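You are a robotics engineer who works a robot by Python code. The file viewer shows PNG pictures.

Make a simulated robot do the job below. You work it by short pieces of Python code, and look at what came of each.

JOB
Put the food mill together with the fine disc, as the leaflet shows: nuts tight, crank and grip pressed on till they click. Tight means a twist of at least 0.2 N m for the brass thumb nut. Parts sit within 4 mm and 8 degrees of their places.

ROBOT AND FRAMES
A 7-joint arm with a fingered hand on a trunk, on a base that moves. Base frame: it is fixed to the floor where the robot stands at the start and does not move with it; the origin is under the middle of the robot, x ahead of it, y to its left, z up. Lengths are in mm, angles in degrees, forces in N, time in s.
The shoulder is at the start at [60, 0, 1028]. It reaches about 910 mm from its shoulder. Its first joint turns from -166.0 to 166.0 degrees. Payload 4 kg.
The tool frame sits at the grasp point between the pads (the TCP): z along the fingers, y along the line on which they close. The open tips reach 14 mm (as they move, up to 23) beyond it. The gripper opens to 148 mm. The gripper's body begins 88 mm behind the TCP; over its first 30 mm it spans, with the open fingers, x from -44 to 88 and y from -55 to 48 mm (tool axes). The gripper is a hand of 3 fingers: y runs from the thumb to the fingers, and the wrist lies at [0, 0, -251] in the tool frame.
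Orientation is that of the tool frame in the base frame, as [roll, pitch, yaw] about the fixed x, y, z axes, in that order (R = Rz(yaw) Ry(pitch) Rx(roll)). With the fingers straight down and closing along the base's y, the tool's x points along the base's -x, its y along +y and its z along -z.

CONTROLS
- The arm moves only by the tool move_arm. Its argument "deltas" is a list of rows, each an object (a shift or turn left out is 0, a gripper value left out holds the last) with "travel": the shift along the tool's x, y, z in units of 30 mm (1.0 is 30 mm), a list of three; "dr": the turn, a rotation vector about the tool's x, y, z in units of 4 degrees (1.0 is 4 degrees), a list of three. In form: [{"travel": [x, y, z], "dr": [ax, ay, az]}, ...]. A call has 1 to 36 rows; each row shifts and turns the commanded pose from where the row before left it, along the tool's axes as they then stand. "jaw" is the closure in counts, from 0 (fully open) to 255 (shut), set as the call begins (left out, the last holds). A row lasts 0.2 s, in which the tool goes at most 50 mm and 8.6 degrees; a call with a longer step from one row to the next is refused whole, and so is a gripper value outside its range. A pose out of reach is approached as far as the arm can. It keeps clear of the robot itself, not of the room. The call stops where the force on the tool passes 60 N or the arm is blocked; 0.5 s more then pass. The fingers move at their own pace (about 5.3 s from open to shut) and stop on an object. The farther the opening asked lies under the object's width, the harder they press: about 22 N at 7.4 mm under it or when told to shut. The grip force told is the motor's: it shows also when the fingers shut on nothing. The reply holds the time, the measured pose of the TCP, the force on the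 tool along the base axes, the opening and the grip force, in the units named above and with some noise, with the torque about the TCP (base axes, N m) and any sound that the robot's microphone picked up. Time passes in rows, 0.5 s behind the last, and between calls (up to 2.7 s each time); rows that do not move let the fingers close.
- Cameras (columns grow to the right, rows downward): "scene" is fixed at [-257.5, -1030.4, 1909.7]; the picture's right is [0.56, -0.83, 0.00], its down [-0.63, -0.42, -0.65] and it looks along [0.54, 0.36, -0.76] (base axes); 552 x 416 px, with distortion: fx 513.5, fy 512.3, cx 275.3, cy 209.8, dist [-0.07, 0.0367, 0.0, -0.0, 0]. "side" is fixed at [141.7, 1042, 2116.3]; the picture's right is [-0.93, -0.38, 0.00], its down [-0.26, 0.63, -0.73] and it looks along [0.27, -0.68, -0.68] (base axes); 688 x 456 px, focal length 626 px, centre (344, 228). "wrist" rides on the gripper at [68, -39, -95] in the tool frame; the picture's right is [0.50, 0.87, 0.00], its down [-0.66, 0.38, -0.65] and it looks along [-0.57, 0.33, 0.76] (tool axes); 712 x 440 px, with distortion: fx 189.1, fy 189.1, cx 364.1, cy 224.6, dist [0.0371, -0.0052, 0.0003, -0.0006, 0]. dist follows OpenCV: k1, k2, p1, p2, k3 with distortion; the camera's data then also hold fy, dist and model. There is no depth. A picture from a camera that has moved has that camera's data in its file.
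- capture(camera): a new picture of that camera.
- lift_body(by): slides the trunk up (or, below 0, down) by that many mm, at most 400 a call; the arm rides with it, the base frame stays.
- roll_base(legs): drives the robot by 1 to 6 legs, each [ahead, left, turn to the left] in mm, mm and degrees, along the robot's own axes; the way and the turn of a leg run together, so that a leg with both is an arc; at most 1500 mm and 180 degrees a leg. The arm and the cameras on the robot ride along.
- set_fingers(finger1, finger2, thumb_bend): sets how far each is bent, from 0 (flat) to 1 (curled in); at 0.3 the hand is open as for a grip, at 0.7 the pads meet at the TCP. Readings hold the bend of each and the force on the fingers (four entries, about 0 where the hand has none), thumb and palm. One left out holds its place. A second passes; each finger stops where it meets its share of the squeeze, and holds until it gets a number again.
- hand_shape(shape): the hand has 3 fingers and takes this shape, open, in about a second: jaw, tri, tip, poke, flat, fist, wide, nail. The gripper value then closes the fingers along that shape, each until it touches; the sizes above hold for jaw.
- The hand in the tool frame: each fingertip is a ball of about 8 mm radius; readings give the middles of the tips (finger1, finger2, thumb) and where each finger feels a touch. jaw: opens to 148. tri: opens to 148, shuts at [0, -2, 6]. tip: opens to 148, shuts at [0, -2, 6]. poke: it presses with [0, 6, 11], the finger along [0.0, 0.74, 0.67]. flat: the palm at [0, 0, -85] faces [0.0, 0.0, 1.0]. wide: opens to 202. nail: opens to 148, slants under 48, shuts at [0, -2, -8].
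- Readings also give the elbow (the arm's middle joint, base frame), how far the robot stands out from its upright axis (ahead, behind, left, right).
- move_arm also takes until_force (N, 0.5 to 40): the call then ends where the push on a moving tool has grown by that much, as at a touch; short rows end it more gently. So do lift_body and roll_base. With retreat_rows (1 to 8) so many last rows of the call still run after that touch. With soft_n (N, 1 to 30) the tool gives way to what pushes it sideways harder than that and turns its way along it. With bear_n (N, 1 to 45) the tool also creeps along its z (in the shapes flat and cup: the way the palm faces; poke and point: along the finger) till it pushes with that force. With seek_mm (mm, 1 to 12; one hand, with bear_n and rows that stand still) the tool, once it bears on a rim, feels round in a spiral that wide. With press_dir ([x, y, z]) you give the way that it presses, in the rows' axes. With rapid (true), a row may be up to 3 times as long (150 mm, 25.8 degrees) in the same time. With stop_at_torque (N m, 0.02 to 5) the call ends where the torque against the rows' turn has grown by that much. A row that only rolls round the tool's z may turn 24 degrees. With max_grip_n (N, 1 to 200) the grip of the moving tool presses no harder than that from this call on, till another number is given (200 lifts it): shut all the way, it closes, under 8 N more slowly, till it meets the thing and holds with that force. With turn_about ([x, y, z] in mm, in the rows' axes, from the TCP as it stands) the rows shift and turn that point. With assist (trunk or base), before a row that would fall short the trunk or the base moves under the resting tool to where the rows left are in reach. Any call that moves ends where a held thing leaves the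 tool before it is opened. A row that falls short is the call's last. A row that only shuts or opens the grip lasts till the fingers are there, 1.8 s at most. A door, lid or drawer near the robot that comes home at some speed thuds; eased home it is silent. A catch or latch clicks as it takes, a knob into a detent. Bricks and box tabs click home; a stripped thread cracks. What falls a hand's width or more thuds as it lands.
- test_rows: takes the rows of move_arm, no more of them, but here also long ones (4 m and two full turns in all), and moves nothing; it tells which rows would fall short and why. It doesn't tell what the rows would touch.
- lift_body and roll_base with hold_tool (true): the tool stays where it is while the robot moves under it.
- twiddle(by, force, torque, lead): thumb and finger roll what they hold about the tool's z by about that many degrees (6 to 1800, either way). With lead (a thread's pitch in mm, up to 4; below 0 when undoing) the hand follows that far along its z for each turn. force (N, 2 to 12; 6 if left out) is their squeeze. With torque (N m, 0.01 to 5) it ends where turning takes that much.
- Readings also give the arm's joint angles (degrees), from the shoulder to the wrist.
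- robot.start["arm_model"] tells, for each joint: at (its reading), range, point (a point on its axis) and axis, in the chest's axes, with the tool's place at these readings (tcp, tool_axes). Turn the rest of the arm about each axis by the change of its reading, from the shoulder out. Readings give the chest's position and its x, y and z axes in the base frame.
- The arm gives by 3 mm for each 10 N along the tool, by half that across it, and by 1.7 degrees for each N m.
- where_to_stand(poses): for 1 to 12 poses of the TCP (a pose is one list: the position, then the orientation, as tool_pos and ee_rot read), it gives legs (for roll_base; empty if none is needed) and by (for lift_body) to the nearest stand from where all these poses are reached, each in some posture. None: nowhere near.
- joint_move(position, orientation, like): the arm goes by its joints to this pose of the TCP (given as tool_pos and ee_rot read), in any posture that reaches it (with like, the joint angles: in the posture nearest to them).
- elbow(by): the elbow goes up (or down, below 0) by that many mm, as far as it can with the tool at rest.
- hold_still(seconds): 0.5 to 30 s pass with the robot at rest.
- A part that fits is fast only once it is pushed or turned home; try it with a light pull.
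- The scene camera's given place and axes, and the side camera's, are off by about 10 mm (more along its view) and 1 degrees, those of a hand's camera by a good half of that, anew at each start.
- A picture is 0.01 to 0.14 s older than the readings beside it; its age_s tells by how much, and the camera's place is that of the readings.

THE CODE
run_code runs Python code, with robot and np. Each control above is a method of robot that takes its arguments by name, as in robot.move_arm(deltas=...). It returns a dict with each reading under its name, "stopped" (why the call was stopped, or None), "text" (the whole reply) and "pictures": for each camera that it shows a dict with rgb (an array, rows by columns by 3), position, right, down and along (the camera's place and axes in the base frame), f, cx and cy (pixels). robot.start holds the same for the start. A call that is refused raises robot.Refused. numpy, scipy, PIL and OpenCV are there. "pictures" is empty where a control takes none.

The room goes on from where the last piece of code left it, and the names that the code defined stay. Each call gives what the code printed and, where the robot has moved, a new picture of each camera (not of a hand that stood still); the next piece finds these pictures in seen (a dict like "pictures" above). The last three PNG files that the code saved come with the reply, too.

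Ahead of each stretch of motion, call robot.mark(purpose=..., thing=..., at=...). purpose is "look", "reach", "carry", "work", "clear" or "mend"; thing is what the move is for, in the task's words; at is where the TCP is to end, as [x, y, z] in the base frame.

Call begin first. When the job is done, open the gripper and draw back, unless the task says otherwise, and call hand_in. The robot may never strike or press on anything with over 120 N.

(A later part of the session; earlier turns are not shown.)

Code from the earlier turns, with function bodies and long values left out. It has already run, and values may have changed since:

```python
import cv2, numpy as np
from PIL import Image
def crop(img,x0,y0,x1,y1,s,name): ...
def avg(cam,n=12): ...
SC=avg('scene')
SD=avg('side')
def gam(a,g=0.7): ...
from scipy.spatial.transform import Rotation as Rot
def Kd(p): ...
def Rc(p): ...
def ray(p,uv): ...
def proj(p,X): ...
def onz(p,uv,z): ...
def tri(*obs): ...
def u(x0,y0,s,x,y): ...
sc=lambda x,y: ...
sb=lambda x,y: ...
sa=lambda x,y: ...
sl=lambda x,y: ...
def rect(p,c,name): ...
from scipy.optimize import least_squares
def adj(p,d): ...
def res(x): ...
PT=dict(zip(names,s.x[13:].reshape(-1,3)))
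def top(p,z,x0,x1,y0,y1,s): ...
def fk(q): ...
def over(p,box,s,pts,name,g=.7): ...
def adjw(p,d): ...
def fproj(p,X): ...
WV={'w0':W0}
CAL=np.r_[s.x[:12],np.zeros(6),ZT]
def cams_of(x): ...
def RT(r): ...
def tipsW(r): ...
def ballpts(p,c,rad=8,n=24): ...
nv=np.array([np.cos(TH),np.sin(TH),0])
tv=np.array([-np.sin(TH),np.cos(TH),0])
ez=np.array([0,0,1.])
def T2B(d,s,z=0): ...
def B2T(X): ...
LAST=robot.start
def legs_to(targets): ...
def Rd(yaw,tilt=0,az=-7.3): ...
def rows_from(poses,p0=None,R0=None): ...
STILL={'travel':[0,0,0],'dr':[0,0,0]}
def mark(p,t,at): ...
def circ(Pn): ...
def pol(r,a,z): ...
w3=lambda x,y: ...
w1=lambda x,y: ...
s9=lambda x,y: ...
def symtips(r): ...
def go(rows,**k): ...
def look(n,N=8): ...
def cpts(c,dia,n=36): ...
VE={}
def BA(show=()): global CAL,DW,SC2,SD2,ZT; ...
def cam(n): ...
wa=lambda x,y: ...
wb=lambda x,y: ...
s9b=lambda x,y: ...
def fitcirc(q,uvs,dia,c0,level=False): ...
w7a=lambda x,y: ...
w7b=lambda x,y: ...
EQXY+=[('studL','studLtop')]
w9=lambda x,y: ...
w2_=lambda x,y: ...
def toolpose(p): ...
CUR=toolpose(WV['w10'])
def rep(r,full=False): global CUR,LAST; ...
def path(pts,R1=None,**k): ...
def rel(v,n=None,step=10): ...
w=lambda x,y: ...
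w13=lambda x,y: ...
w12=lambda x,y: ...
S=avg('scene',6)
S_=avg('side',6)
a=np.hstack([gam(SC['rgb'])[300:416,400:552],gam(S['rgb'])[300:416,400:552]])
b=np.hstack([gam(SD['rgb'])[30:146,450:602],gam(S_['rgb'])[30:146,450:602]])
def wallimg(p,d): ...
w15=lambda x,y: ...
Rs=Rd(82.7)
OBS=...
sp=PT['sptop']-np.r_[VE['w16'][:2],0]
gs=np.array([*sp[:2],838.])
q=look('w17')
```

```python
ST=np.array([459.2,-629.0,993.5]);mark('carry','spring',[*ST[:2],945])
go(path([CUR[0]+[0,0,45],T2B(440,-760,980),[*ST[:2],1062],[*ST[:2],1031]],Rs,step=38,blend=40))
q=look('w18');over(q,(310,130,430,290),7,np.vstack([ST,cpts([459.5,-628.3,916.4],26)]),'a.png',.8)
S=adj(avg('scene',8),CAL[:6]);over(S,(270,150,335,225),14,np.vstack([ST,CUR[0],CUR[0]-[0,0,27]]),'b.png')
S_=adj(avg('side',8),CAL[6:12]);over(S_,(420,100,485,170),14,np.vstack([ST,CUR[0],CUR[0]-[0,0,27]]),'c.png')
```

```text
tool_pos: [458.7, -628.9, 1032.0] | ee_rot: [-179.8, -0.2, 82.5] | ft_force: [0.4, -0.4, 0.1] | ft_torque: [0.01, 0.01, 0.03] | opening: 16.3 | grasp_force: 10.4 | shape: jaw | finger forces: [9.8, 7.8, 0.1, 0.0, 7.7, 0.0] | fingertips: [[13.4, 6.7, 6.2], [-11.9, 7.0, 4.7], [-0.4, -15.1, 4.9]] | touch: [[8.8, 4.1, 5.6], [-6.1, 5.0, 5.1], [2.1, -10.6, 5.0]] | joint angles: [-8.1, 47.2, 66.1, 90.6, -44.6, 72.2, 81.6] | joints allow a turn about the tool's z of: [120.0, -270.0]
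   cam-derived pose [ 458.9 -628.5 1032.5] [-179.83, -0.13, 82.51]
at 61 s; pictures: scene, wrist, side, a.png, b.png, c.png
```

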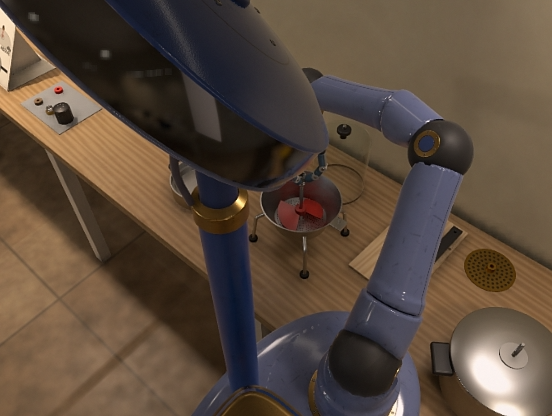

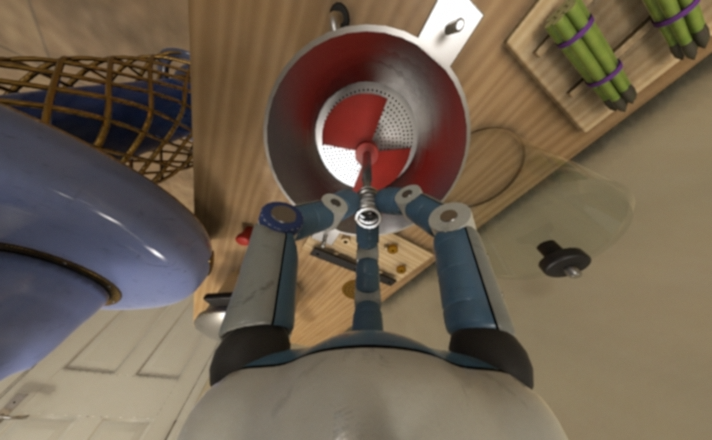

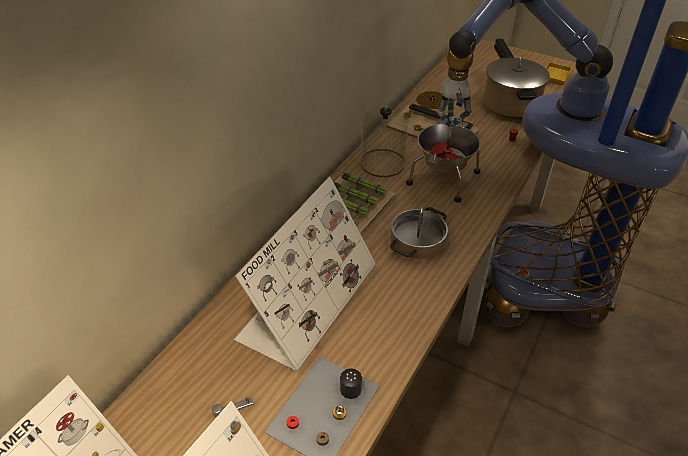

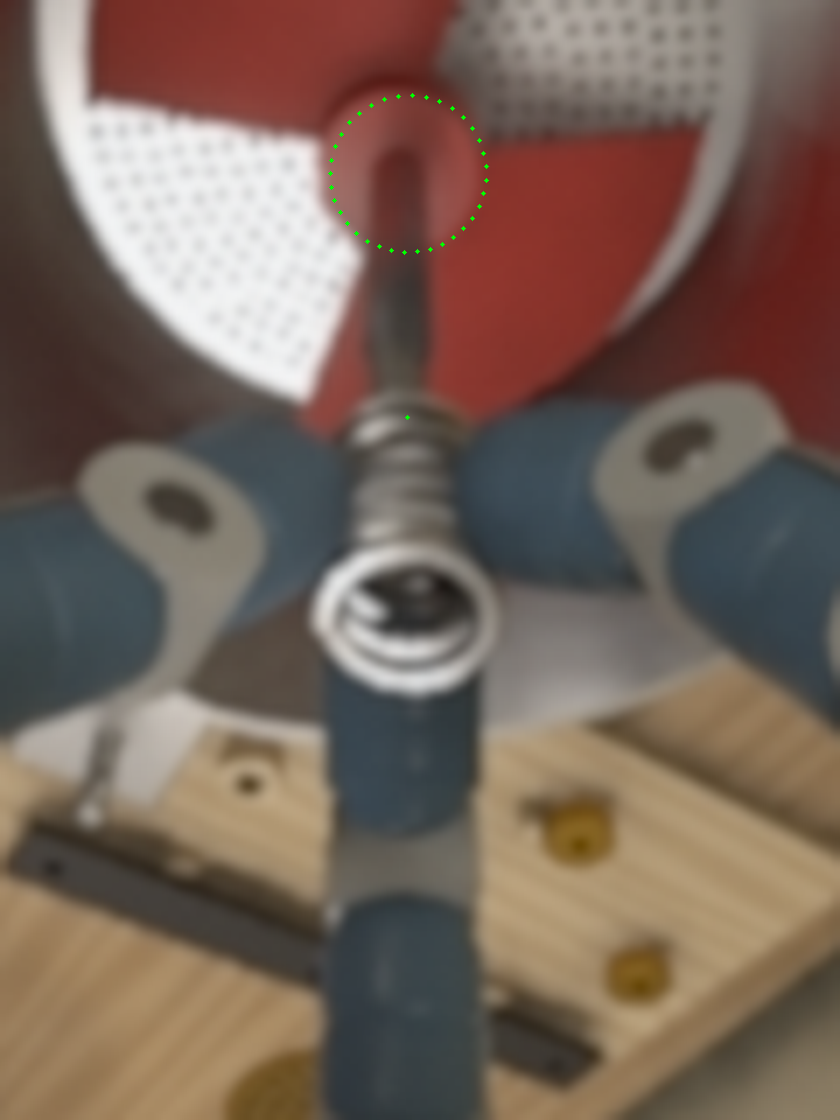

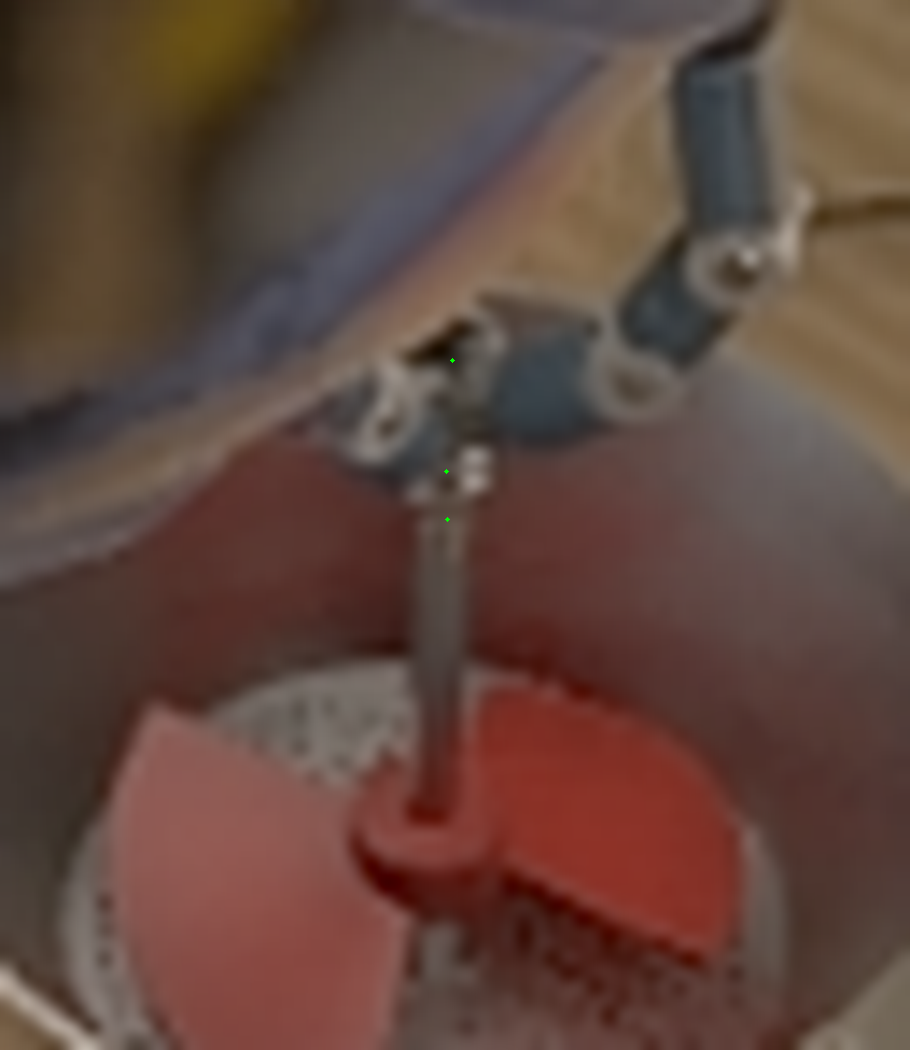

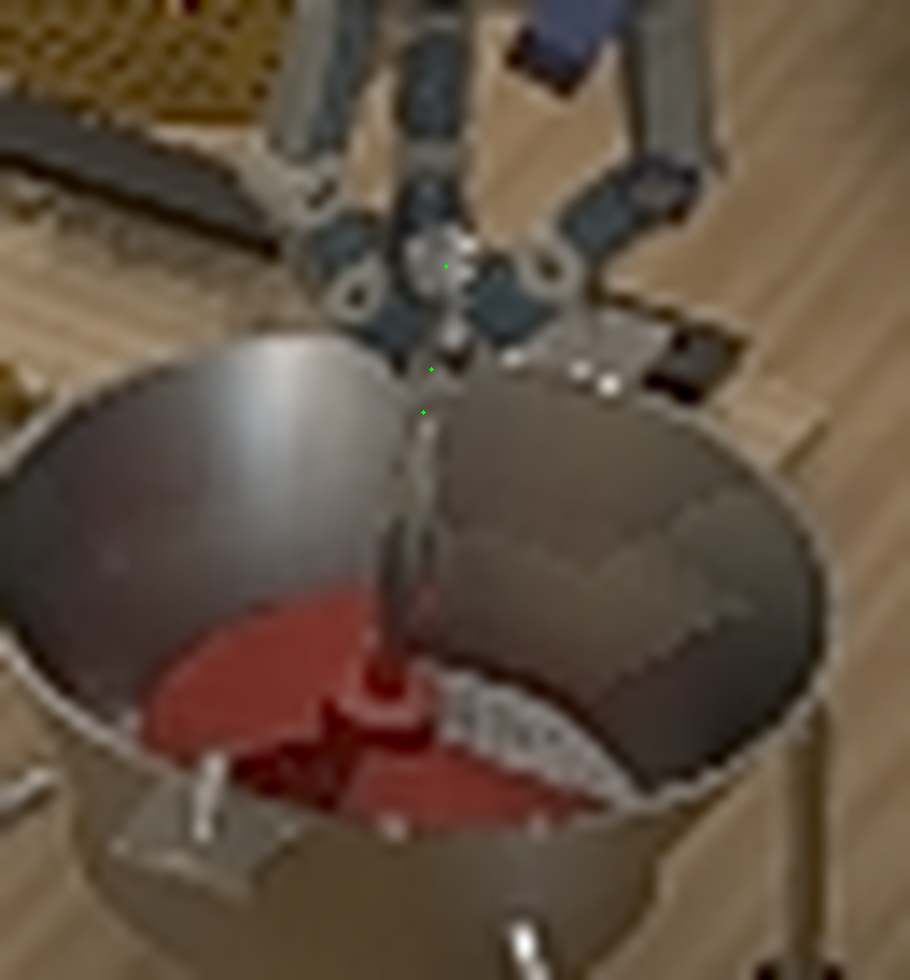

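```python
d=-0.8*q['right'];d[2]=0
go(rel(d+[0,0,-7],2)+rel([0,0,-70],14)+rel([0,0,-15],5),until_force=3)
q=look('w19');over(q,(310,130,430,290),7,np.vstack([ST,cpts([459.5,-628.3,916.4],26)]),'a.png',.8)
```

```text
tool_pos: [457.8, -629.9, 944.2] | ee_rot: [-179.8, -0.2, 82.5] | ft_force: [-0.4, -0.2, 1.6] | ft_torque: [0.0, -0.03, -0.02] | opening: 17.4 | grasp_force: 10.2 | shape: jaw | finger forces: [10.7, 8.6, 0.1, 0.0, 7.9, 0.0] | fingertips: [[12.8, 7.9, 4.5], [-11.6, 8.6, 5.2], [-0.1, -14.1, 3.5]] | touch: [[8.1, 5.1, 5.0], [-6.3, 5.7, 5.1], [0.2, -8.7, 3.8]] | joint angles: [-10.8, 53.4, 59.2, 95.4, -51.0, 62.0, 85.7] | joints allow a turn about the tool's z of: [160.0, -270.0] | stopped in row 21: the force on the tool changed by as much as was asked; the commanded pose now lies on the row's line, as far along as the tool got
   cam-derived pose [ 459.6 -630.   943.9] [-179.9, -0.24, 82.41]
at 66 s; pictures: scene, wrist, side, a.png
```

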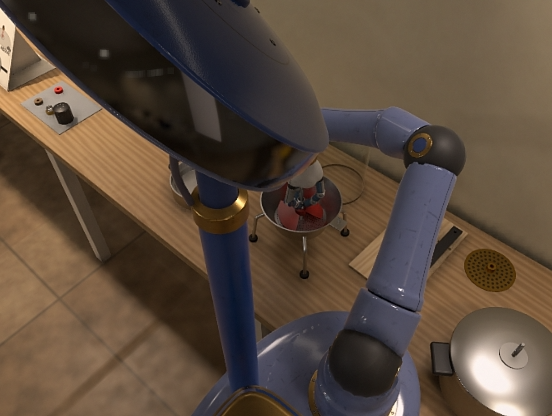

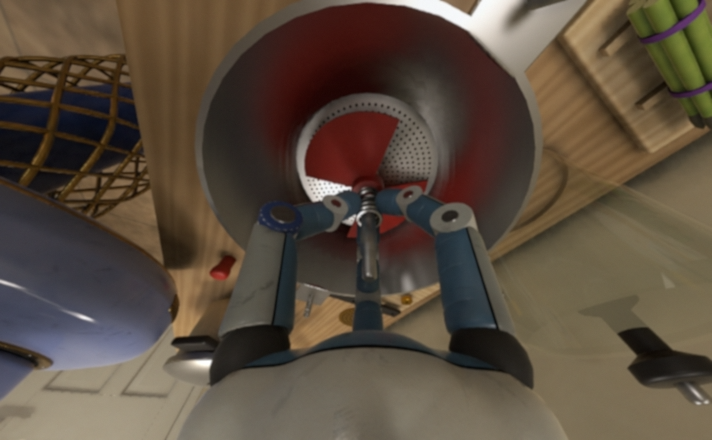

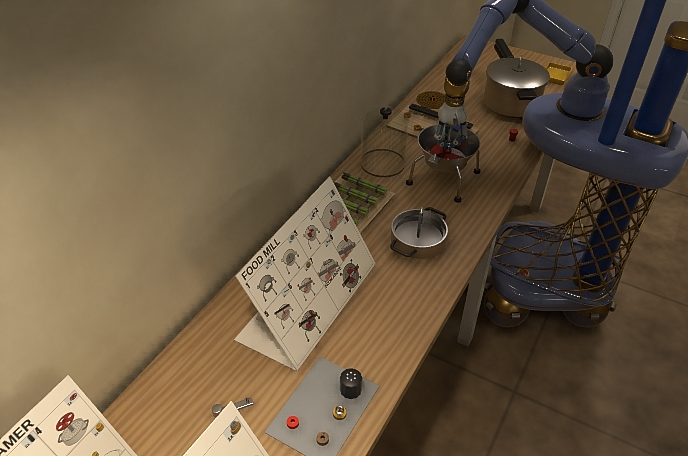

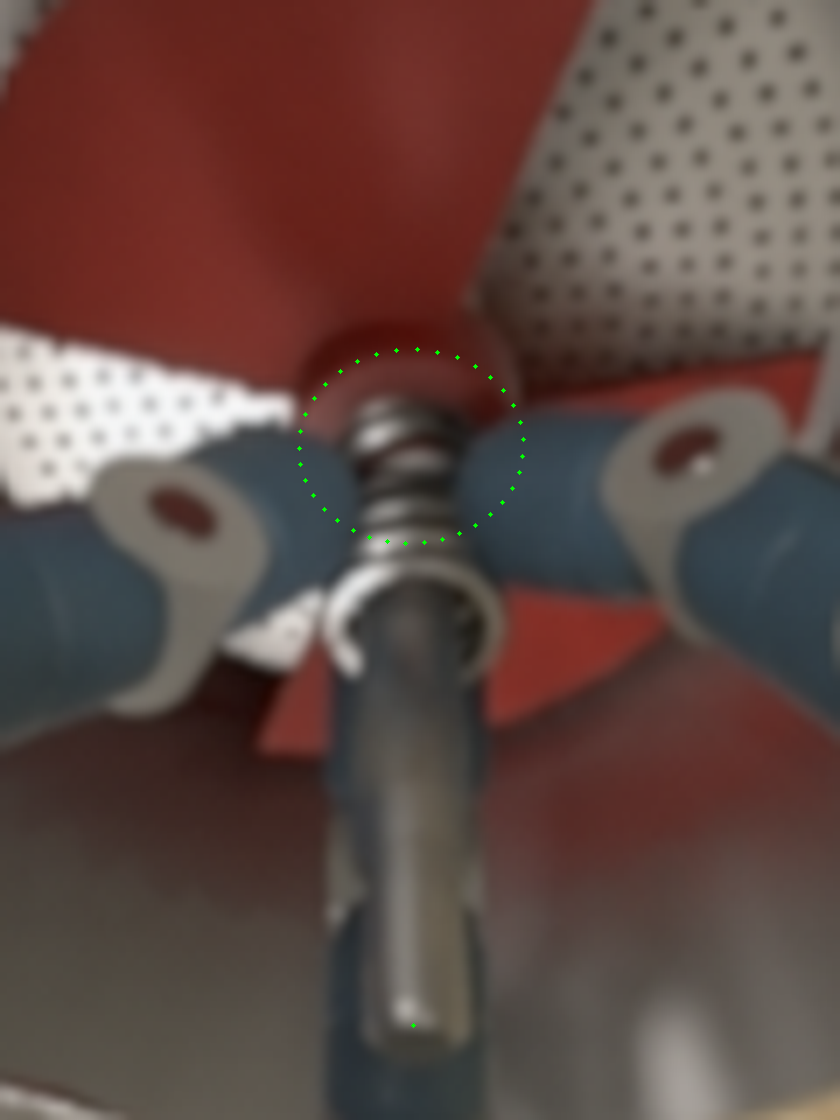

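```python
q=cam('w15');C=[onz(q,w15(*a),830) for a in[(346,255),(381,324),(985,8),(975,115)]]
BM=PT['barmid'].copy();bx=PT['barfar']-PT['barnear'];print('holes',np.linalg.norm(bx));bx[2]=0;bx/=np.linalg.norm(bx);by=np.cross(ez,bx);byaw=np.degrees(np.arctan2(bx[1],bx[0]))
print(byaw,[((c-BM)@bx).round(1) for c in C],[((c-BM)@by).round(1) for c in C])
Rbar=Rd(byaw+180);gbar=BM+Rbar[:,1]*7;gbar[2]=832.5
mark('clear','spring',[459.5,-629.5,1025])
rep(robot.move_arm(deltas=[STILL],jaw=190))
mark('reach','crossbar',gbar)
go(path([[459.5,-629.5,1050],gbar+[0,0,190],gbar+[0,0,30]],Rbar,step=42,blend=35,rspan=(.15,.85)),jaw=137)
q=look('w20')
def barpts(c,ax,w_=15,L_=125,z=0):
    ay=np.cross(ez,ax);return np.array([c+ax*t+ay*s*w_+ez*z for t in np.linspace(-L_,L_,21) for s in(-1,1)]+[c+ez*z+ax*t for t in(-111.6,0,111.6)])
over(q,(150,0,600,330),3,barpts(BM,bx),'a.png',.7)
over(cam('w13'),(490,230,590,290),10,np.vstack([barpts(BM,bx),barpts(BM,bx,z=-7)]),'b.png',.5)
```

```text
holes 223.40407763853668
-10.84681061257285 [np.float64(-126.4), np.float64(-126.4), np.float64(127.4), np.float64(127.3)] [np.float64(12.2), np.float64(-13.6), np.float64(12.3), np.float64(-14.0)]
tool_pos: [457.8, -629.9, 944.0] | ee_rot: [-179.8, -0.2, 82.5] | ft_force: [0.2, 0.4, 0.3] | mean force: [0.08, -0.15, 0.6] | ft_torque: [0.0, 0.01, -0.02] | opening: 37.9 | grasp_force: 0.1 | shape: jaw | finger forces: [0.0, 0.0, 0.0, 0.0, 0.1, 0.1] | fingertips: [[22.7, 12.3, 7.2], [-22.8, 14.3, 6.4], [-0.6, -26.4, 5.8]] | joint angles: [-10.8, 53.4, 59.2, 95.4, -51.0, 62.0, 85.7] | joints allow a turn about the tool's z of: [160.0, -270.0]
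   cam-derived pose [ 459.5 -630.   943.7] [-179.88, -0.23, 82.41]
tool_pos: [563.4, -945.8, 861.1] | ee_rot: [-179.8, -0.2, 169.3] | ft_force: [0.5, 0.0, -0.9] | ft_torque: [-0.03, 0.02, -0.01] | opening: 68.0 | grasp_force: 0.0 | shape: jaw | finger forces: [0.0, 0.0, 0.0, 0.0, 0.1, 0.0] | fingertips: [[36.0, 21.2, 5.1], [-35.8, 20.6, 5.8], [0.1, -41.7, 6.0]] | joint angles: [35.6, 72.1, 69.2, 101.4, -75.2, 67.2, -27.5] | joints allow a turn about the tool's z of: [300.0, -140.0]
   cam-derived pose [ 565.7 -944.3  861.4] [-179.73, -0.2, 169.34]
at 72 s; pictures: scene, wrist, side, a.png, b.png
```

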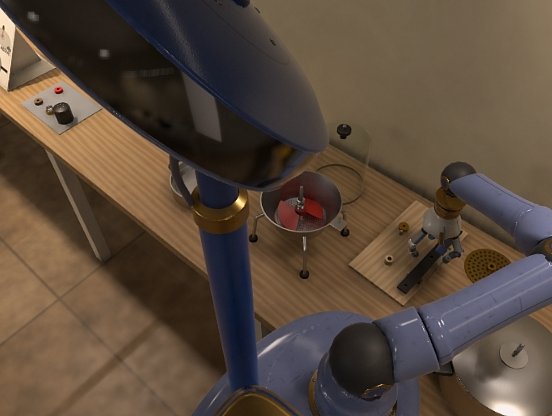

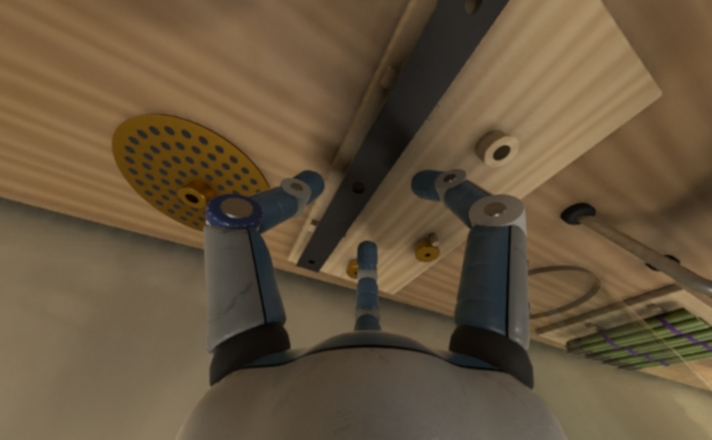

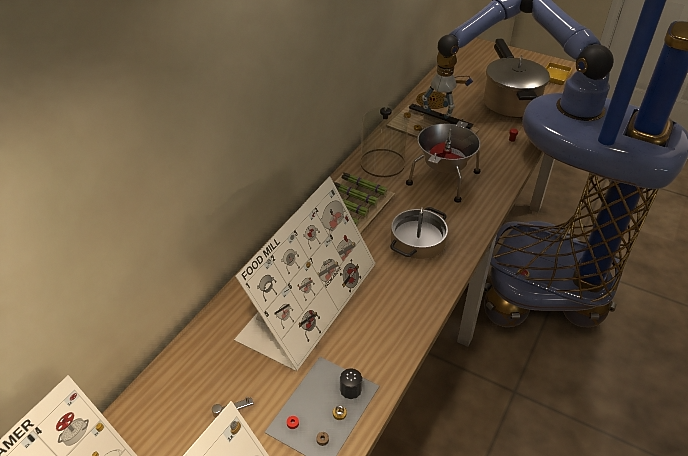

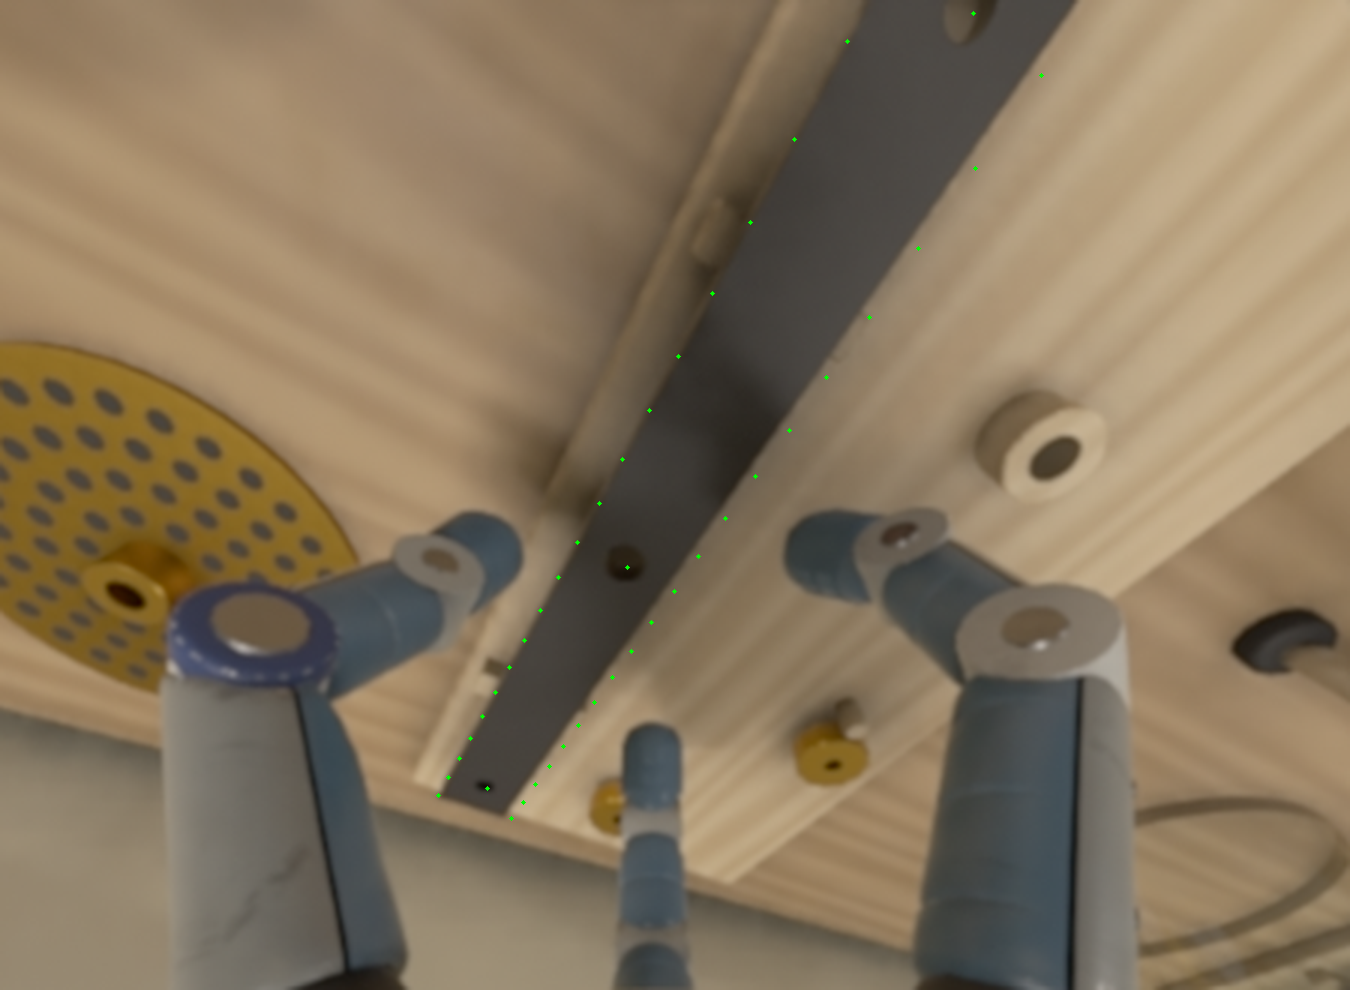

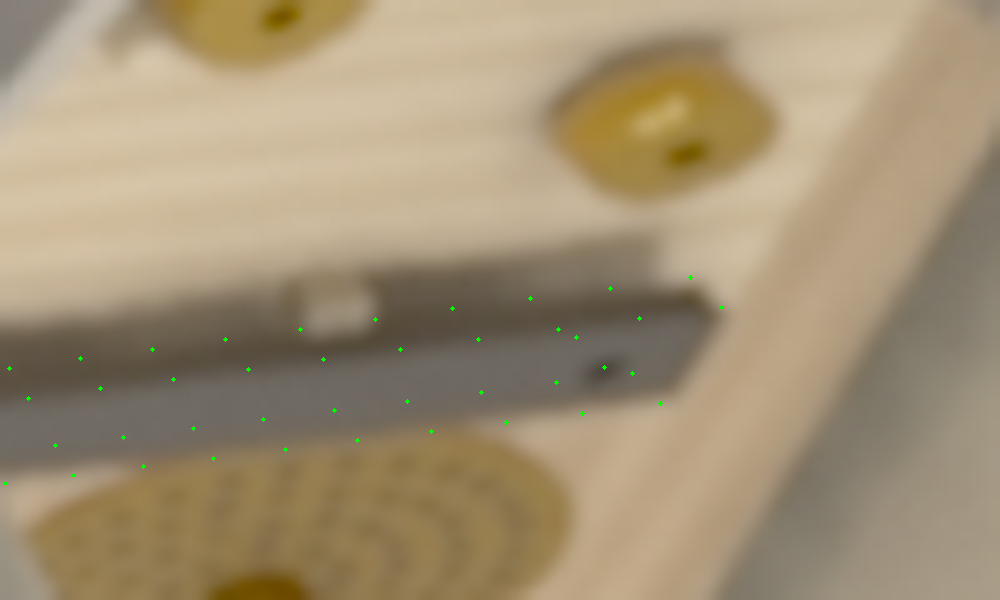

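```python
print(LAST['elbow'])
OBS+=[('barmid','w20',wa(625,563),.5),('barfar','w20',wa(485,786),.5),('nut1','w20',wa(833,764),.5),('barnear','w20',wa(970,10),1)]
BA(('barmid','nut1','w20'))
q=adjw(WV['w20'],DW);c=onz(q,wa(625,563),PT['barmid'][2]-VE['w20'][2]);print(c)
gbar=c+Rbar[:,1]*6.3+[0,0,2.3]
go(path([gbar],Rbar,step=15),jaw=150)
mark('work','crossbar',gbar)
rep(robot.move_arm(deltas=[STILL],jaw=255,max_grip_n=18))
q=look('w21');over(q,(150,0,600,330),3,barpts(c,bx,13),'a.png',.7)
```

```text
[352.1, -1160.3, 1230.2]
cost 47.0 [5.1, 4.61, -15.27, -0.57, 1.06, -0.67, 3.17, -3.09, -9.35, -0.33, 0.25, 0.19, -1.25, 2.63, -11.43, -0.23, -0.55, -0.05, 800.41]
barmid [ 564.  -953.   829.6] [ 385.9 -873.6  829.6]
nut1 [ 621.9 -852.5  825.7] [ 430.6 -766.5  825.7]
w20 [0.16, 0.16, 0.63, 0.02, -0.01, 0.01]
[ 563.6 -953.5  829. ]
tool_pos: [564.2, -948.3, 833.8] | ee_rot: [179.7, 0.2, 169.4] | ft_force: [0.1, -0.2, 0.7] | ft_torque: [-0.01, -0.02, -0.03] | opening: 60.3 | grasp_force: 0.0 | shape: jaw | finger forces: [0.0, 0.1, 0.1, 0.1, 0.0, 0.0] | fingertips: [[32.8, 18.8, 6.2], [-33.0, 19.1, 6.5], [0.0, -38.0, 5.6]] | joint angles: [35.1, 74.2, 66.1, 101.3, -77.9, 63.9, -26.8] | joints allow a turn about the tool's z of: [300.0, -140.0]
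   cam-derived pose [ 564.9 -948.2  832.2] [179.73, 0.14, 169.3]
tool_pos: [564.2, -948.5, 833.8] | ee_rot: [179.7, 0.2, 169.4] | ft_force: [-0.2, -0.7, 0.2] | mean force: [-0.13, 0.09, 0.13] | ft_torque: [0.01, 0.0, -0.02] | opening: 30.3 | grasp_force: 17.9 | shape: jaw | finger forces: [12.2, 8.5, 0.1, 0.0, 18.7, 0.0] | fingertips: [[3.6, 10.6, 2.5], [-9.8, 8.9, 0.9], [-0.2, -28.7, 5.9]] | touch: [[2.6, 5.2, 2.3], [-8.9, 4.4, 2.2], [1.0, -23.2, 4.6]] | joint angles: [35.1, 74.2, 66.1, 101.4, -77.9, 63.9, -26.8] | joints allow a turn about the tool's z of: [300.0, -140.0]
   cam-derived pose [ 565.  -948.4  832.1] [179.73, 0.17, 169.31]
at 76 s; pictures: scene, wrist, side, a.png
```

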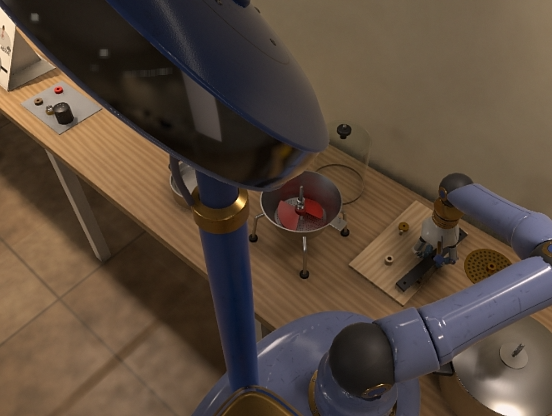

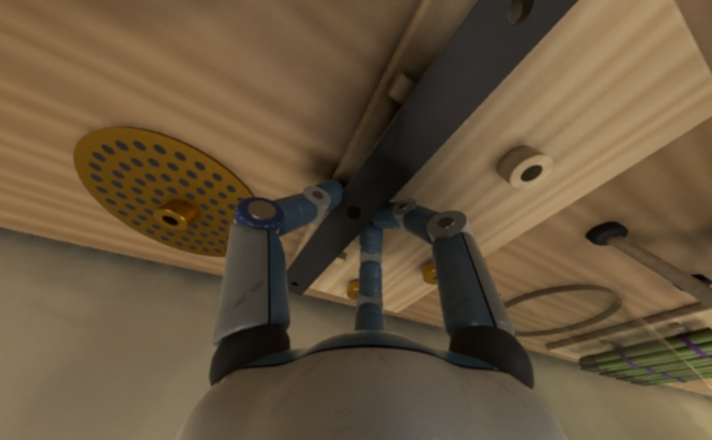

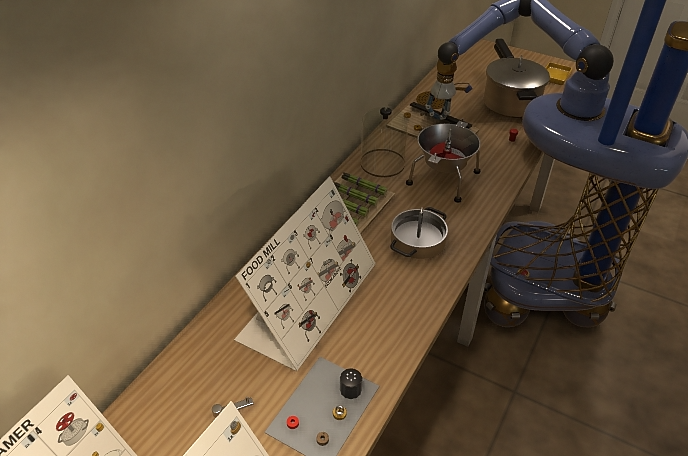

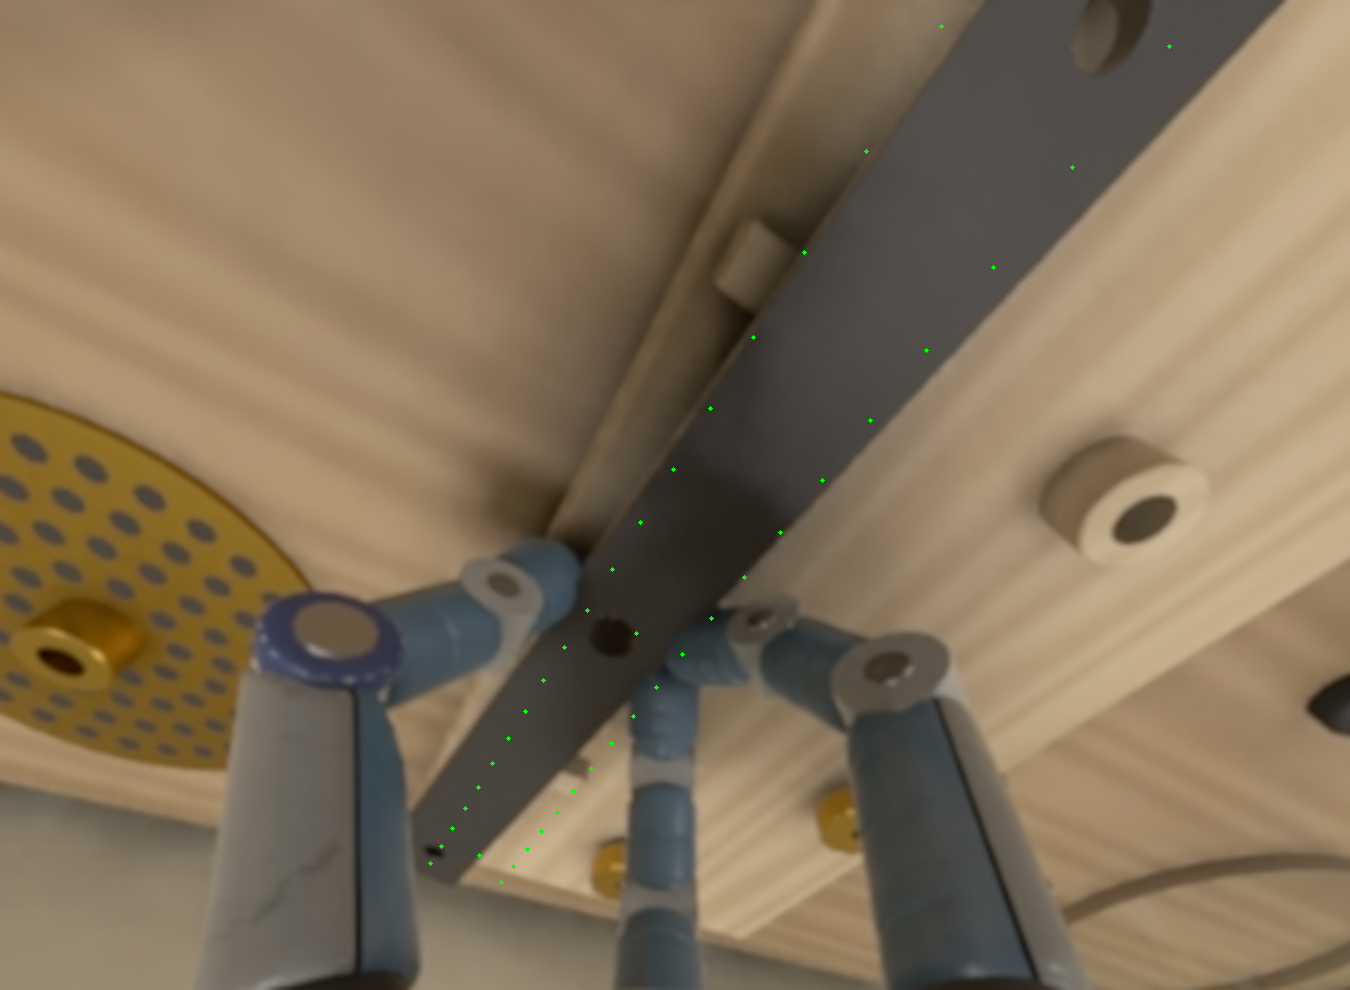

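```python
from scipy.ndimage import map_coordinates,gaussian_filter
q=look('w21',16)
over(q,(280,160,420,310),8,None,'a.png',.5)
S=adj(avg('scene',8),CAL[:6]);over(S,(380,215,480,305),10,barpts(c,bx,13),'b.png')
def barfit(q,holes,edges,c0,yaw0,corners=(),prior=(5,5)):
    def f(x):
        R=Rot.from_euler('xyz',x[3:],degrees=True).as_matrix();r=[]
        for t,uv in holes: r+=list((fproj(q,x[:3]+R@[t,0,0])-uv)/.5)
        for t,uv in corners: r+=list((fproj(q,x[:3]+R@np.array(t))-uv)/.7)
        for y,uv in edges:
            o,v=ray(q,uv);o=R.T@(o-x[:3]);v=R.T@v;r.append(((o-v*o[2]/v[2])[1]-y)/.3)
        return r+[x[3]/prior[0],x[4]/prior[1]]
    s=least_squares(f,np.r_[c0,0,0,yaw0]);sd=np.sqrt(np.diag(np.linalg.inv(s.jac.T@s.jac)));print('bar',np.round(s.x,2).tolist(),'+-',sd,'cost',round(s.cost,1));return s.x
x=barfit(q,[(0,wa(611,637)),(111.6,wa(433,851)),(-111.6,wa(1112,24))],[(-13,wa(*a)) for a in[(985,0),(822,230),(590,560),(415,812)]]+[(13,wa(*a)) for a in[(1288,0),(915,390),(780,533),(590,732),(457,880)]],c,byaw,prior=(15,15))
```

```text
bar [565.09, -959.75, 831.7, 13.22, 0.84, -15.44] +- [0.2 0.2 0.3 3.3 0.3 0.1] cost 18.8
at 76 s; pictures: a.png, b.png
```

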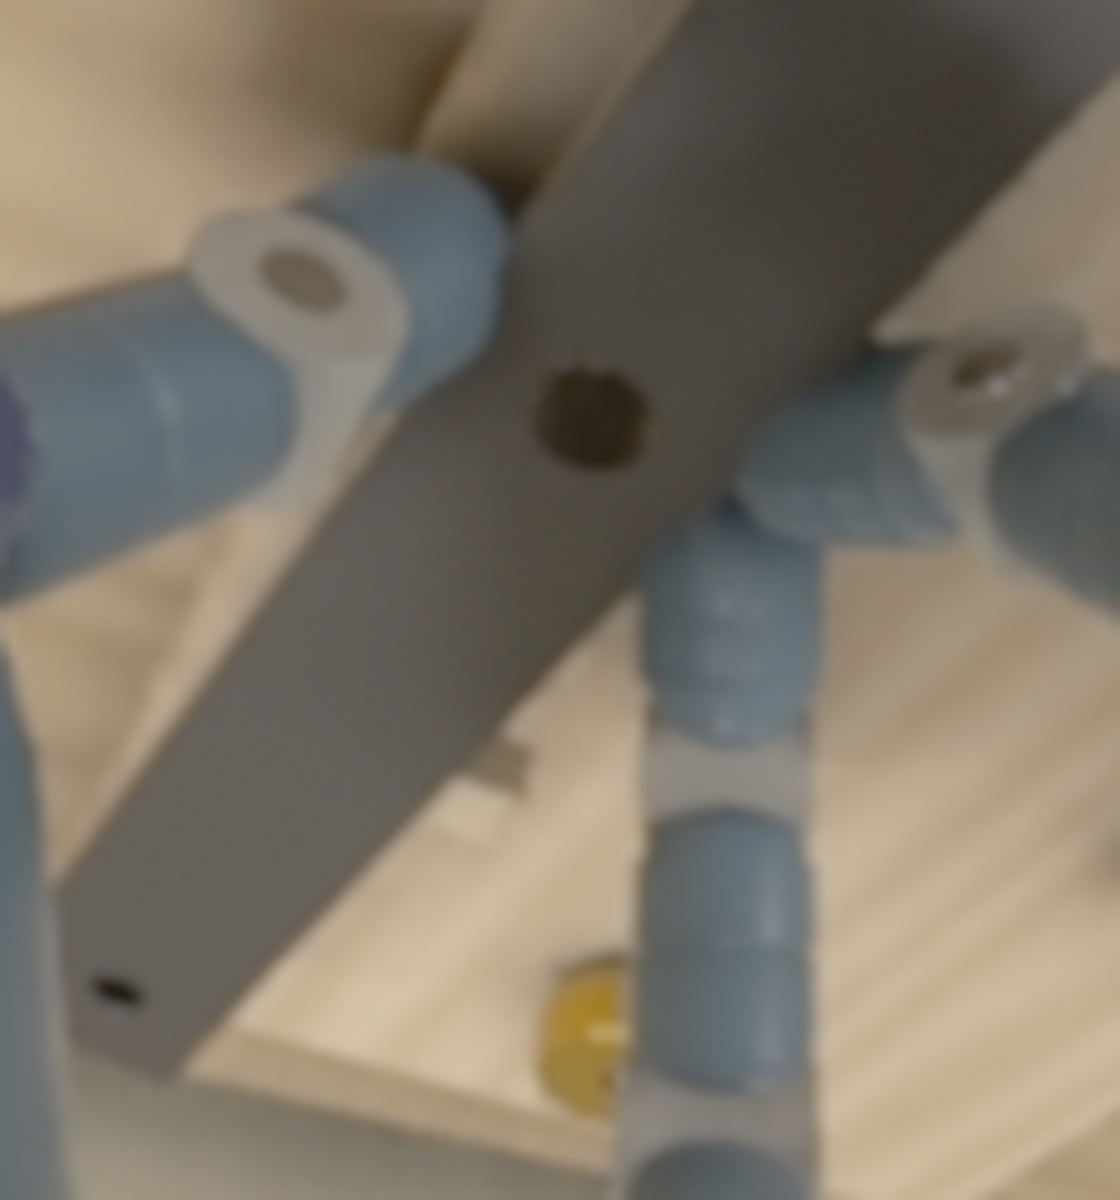

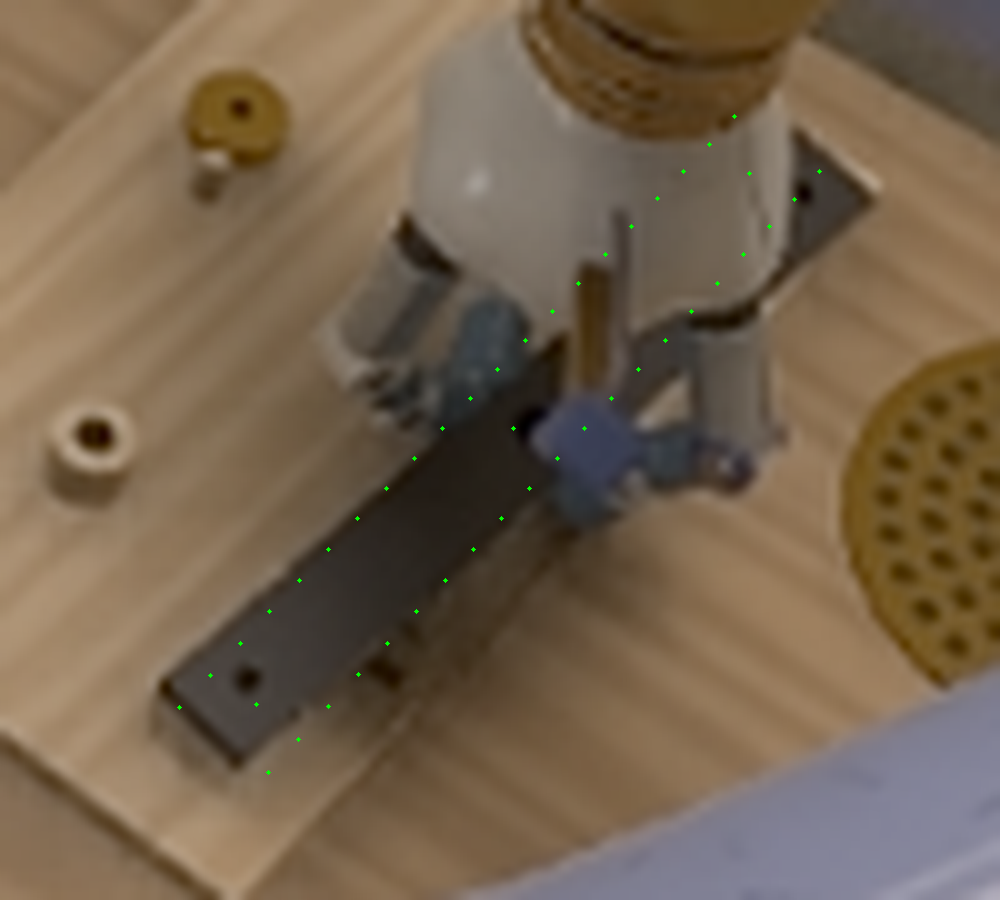

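```python
mark('carry','crossbar',[470,-631,957])
go(path([CUR[0]+[-3,3,60]],None,step=20))
q=look('w22',12);over(q,(150,0,600,330),3,None,'a.png',.6)
over(q,(270,160,410,310),8,None,'c.png',.5)
S=adj(avg('scene',8),CAL[:6]);over(S,(380,200,485,300),10,None,'b.png')
```

```text
tool_pos: [561.8, -946.4, 891.7] | ee_rot: [179.7, 0.2, 169.4] | ft_force: [0.2, 0.6, -0.9] | ft_torque: [0.03, 0.01, -0.04] | opening: 30.4 | grasp_force: 17.6 | shape: jaw | finger forces: [15.3, 9.2, 0.1, 0.0, 24.3, 0.0] | fingertips: [[4.6, 8.5, 2.7], [-10.0, 7.6, 0.8], [0.8, -29.2, 6.5]] | touch: [[5.6, 2.3, 3.1], [-10.3, 1.9, 1.6], [-0.4, -25.0, 6.5]] | joint angles: [37.3, 69.4, 72.4, 102.7, -72.6, 69.0, -28.0] | joints allow a turn about the tool's z of: [300.0, -140.0]
   cam-derived pose [ 563.5 -944.5  892.2] [179.76, 0.16, 169.3]
at 77 s; pictures: scene, wrist, side, a.png, c.png, b.png
```

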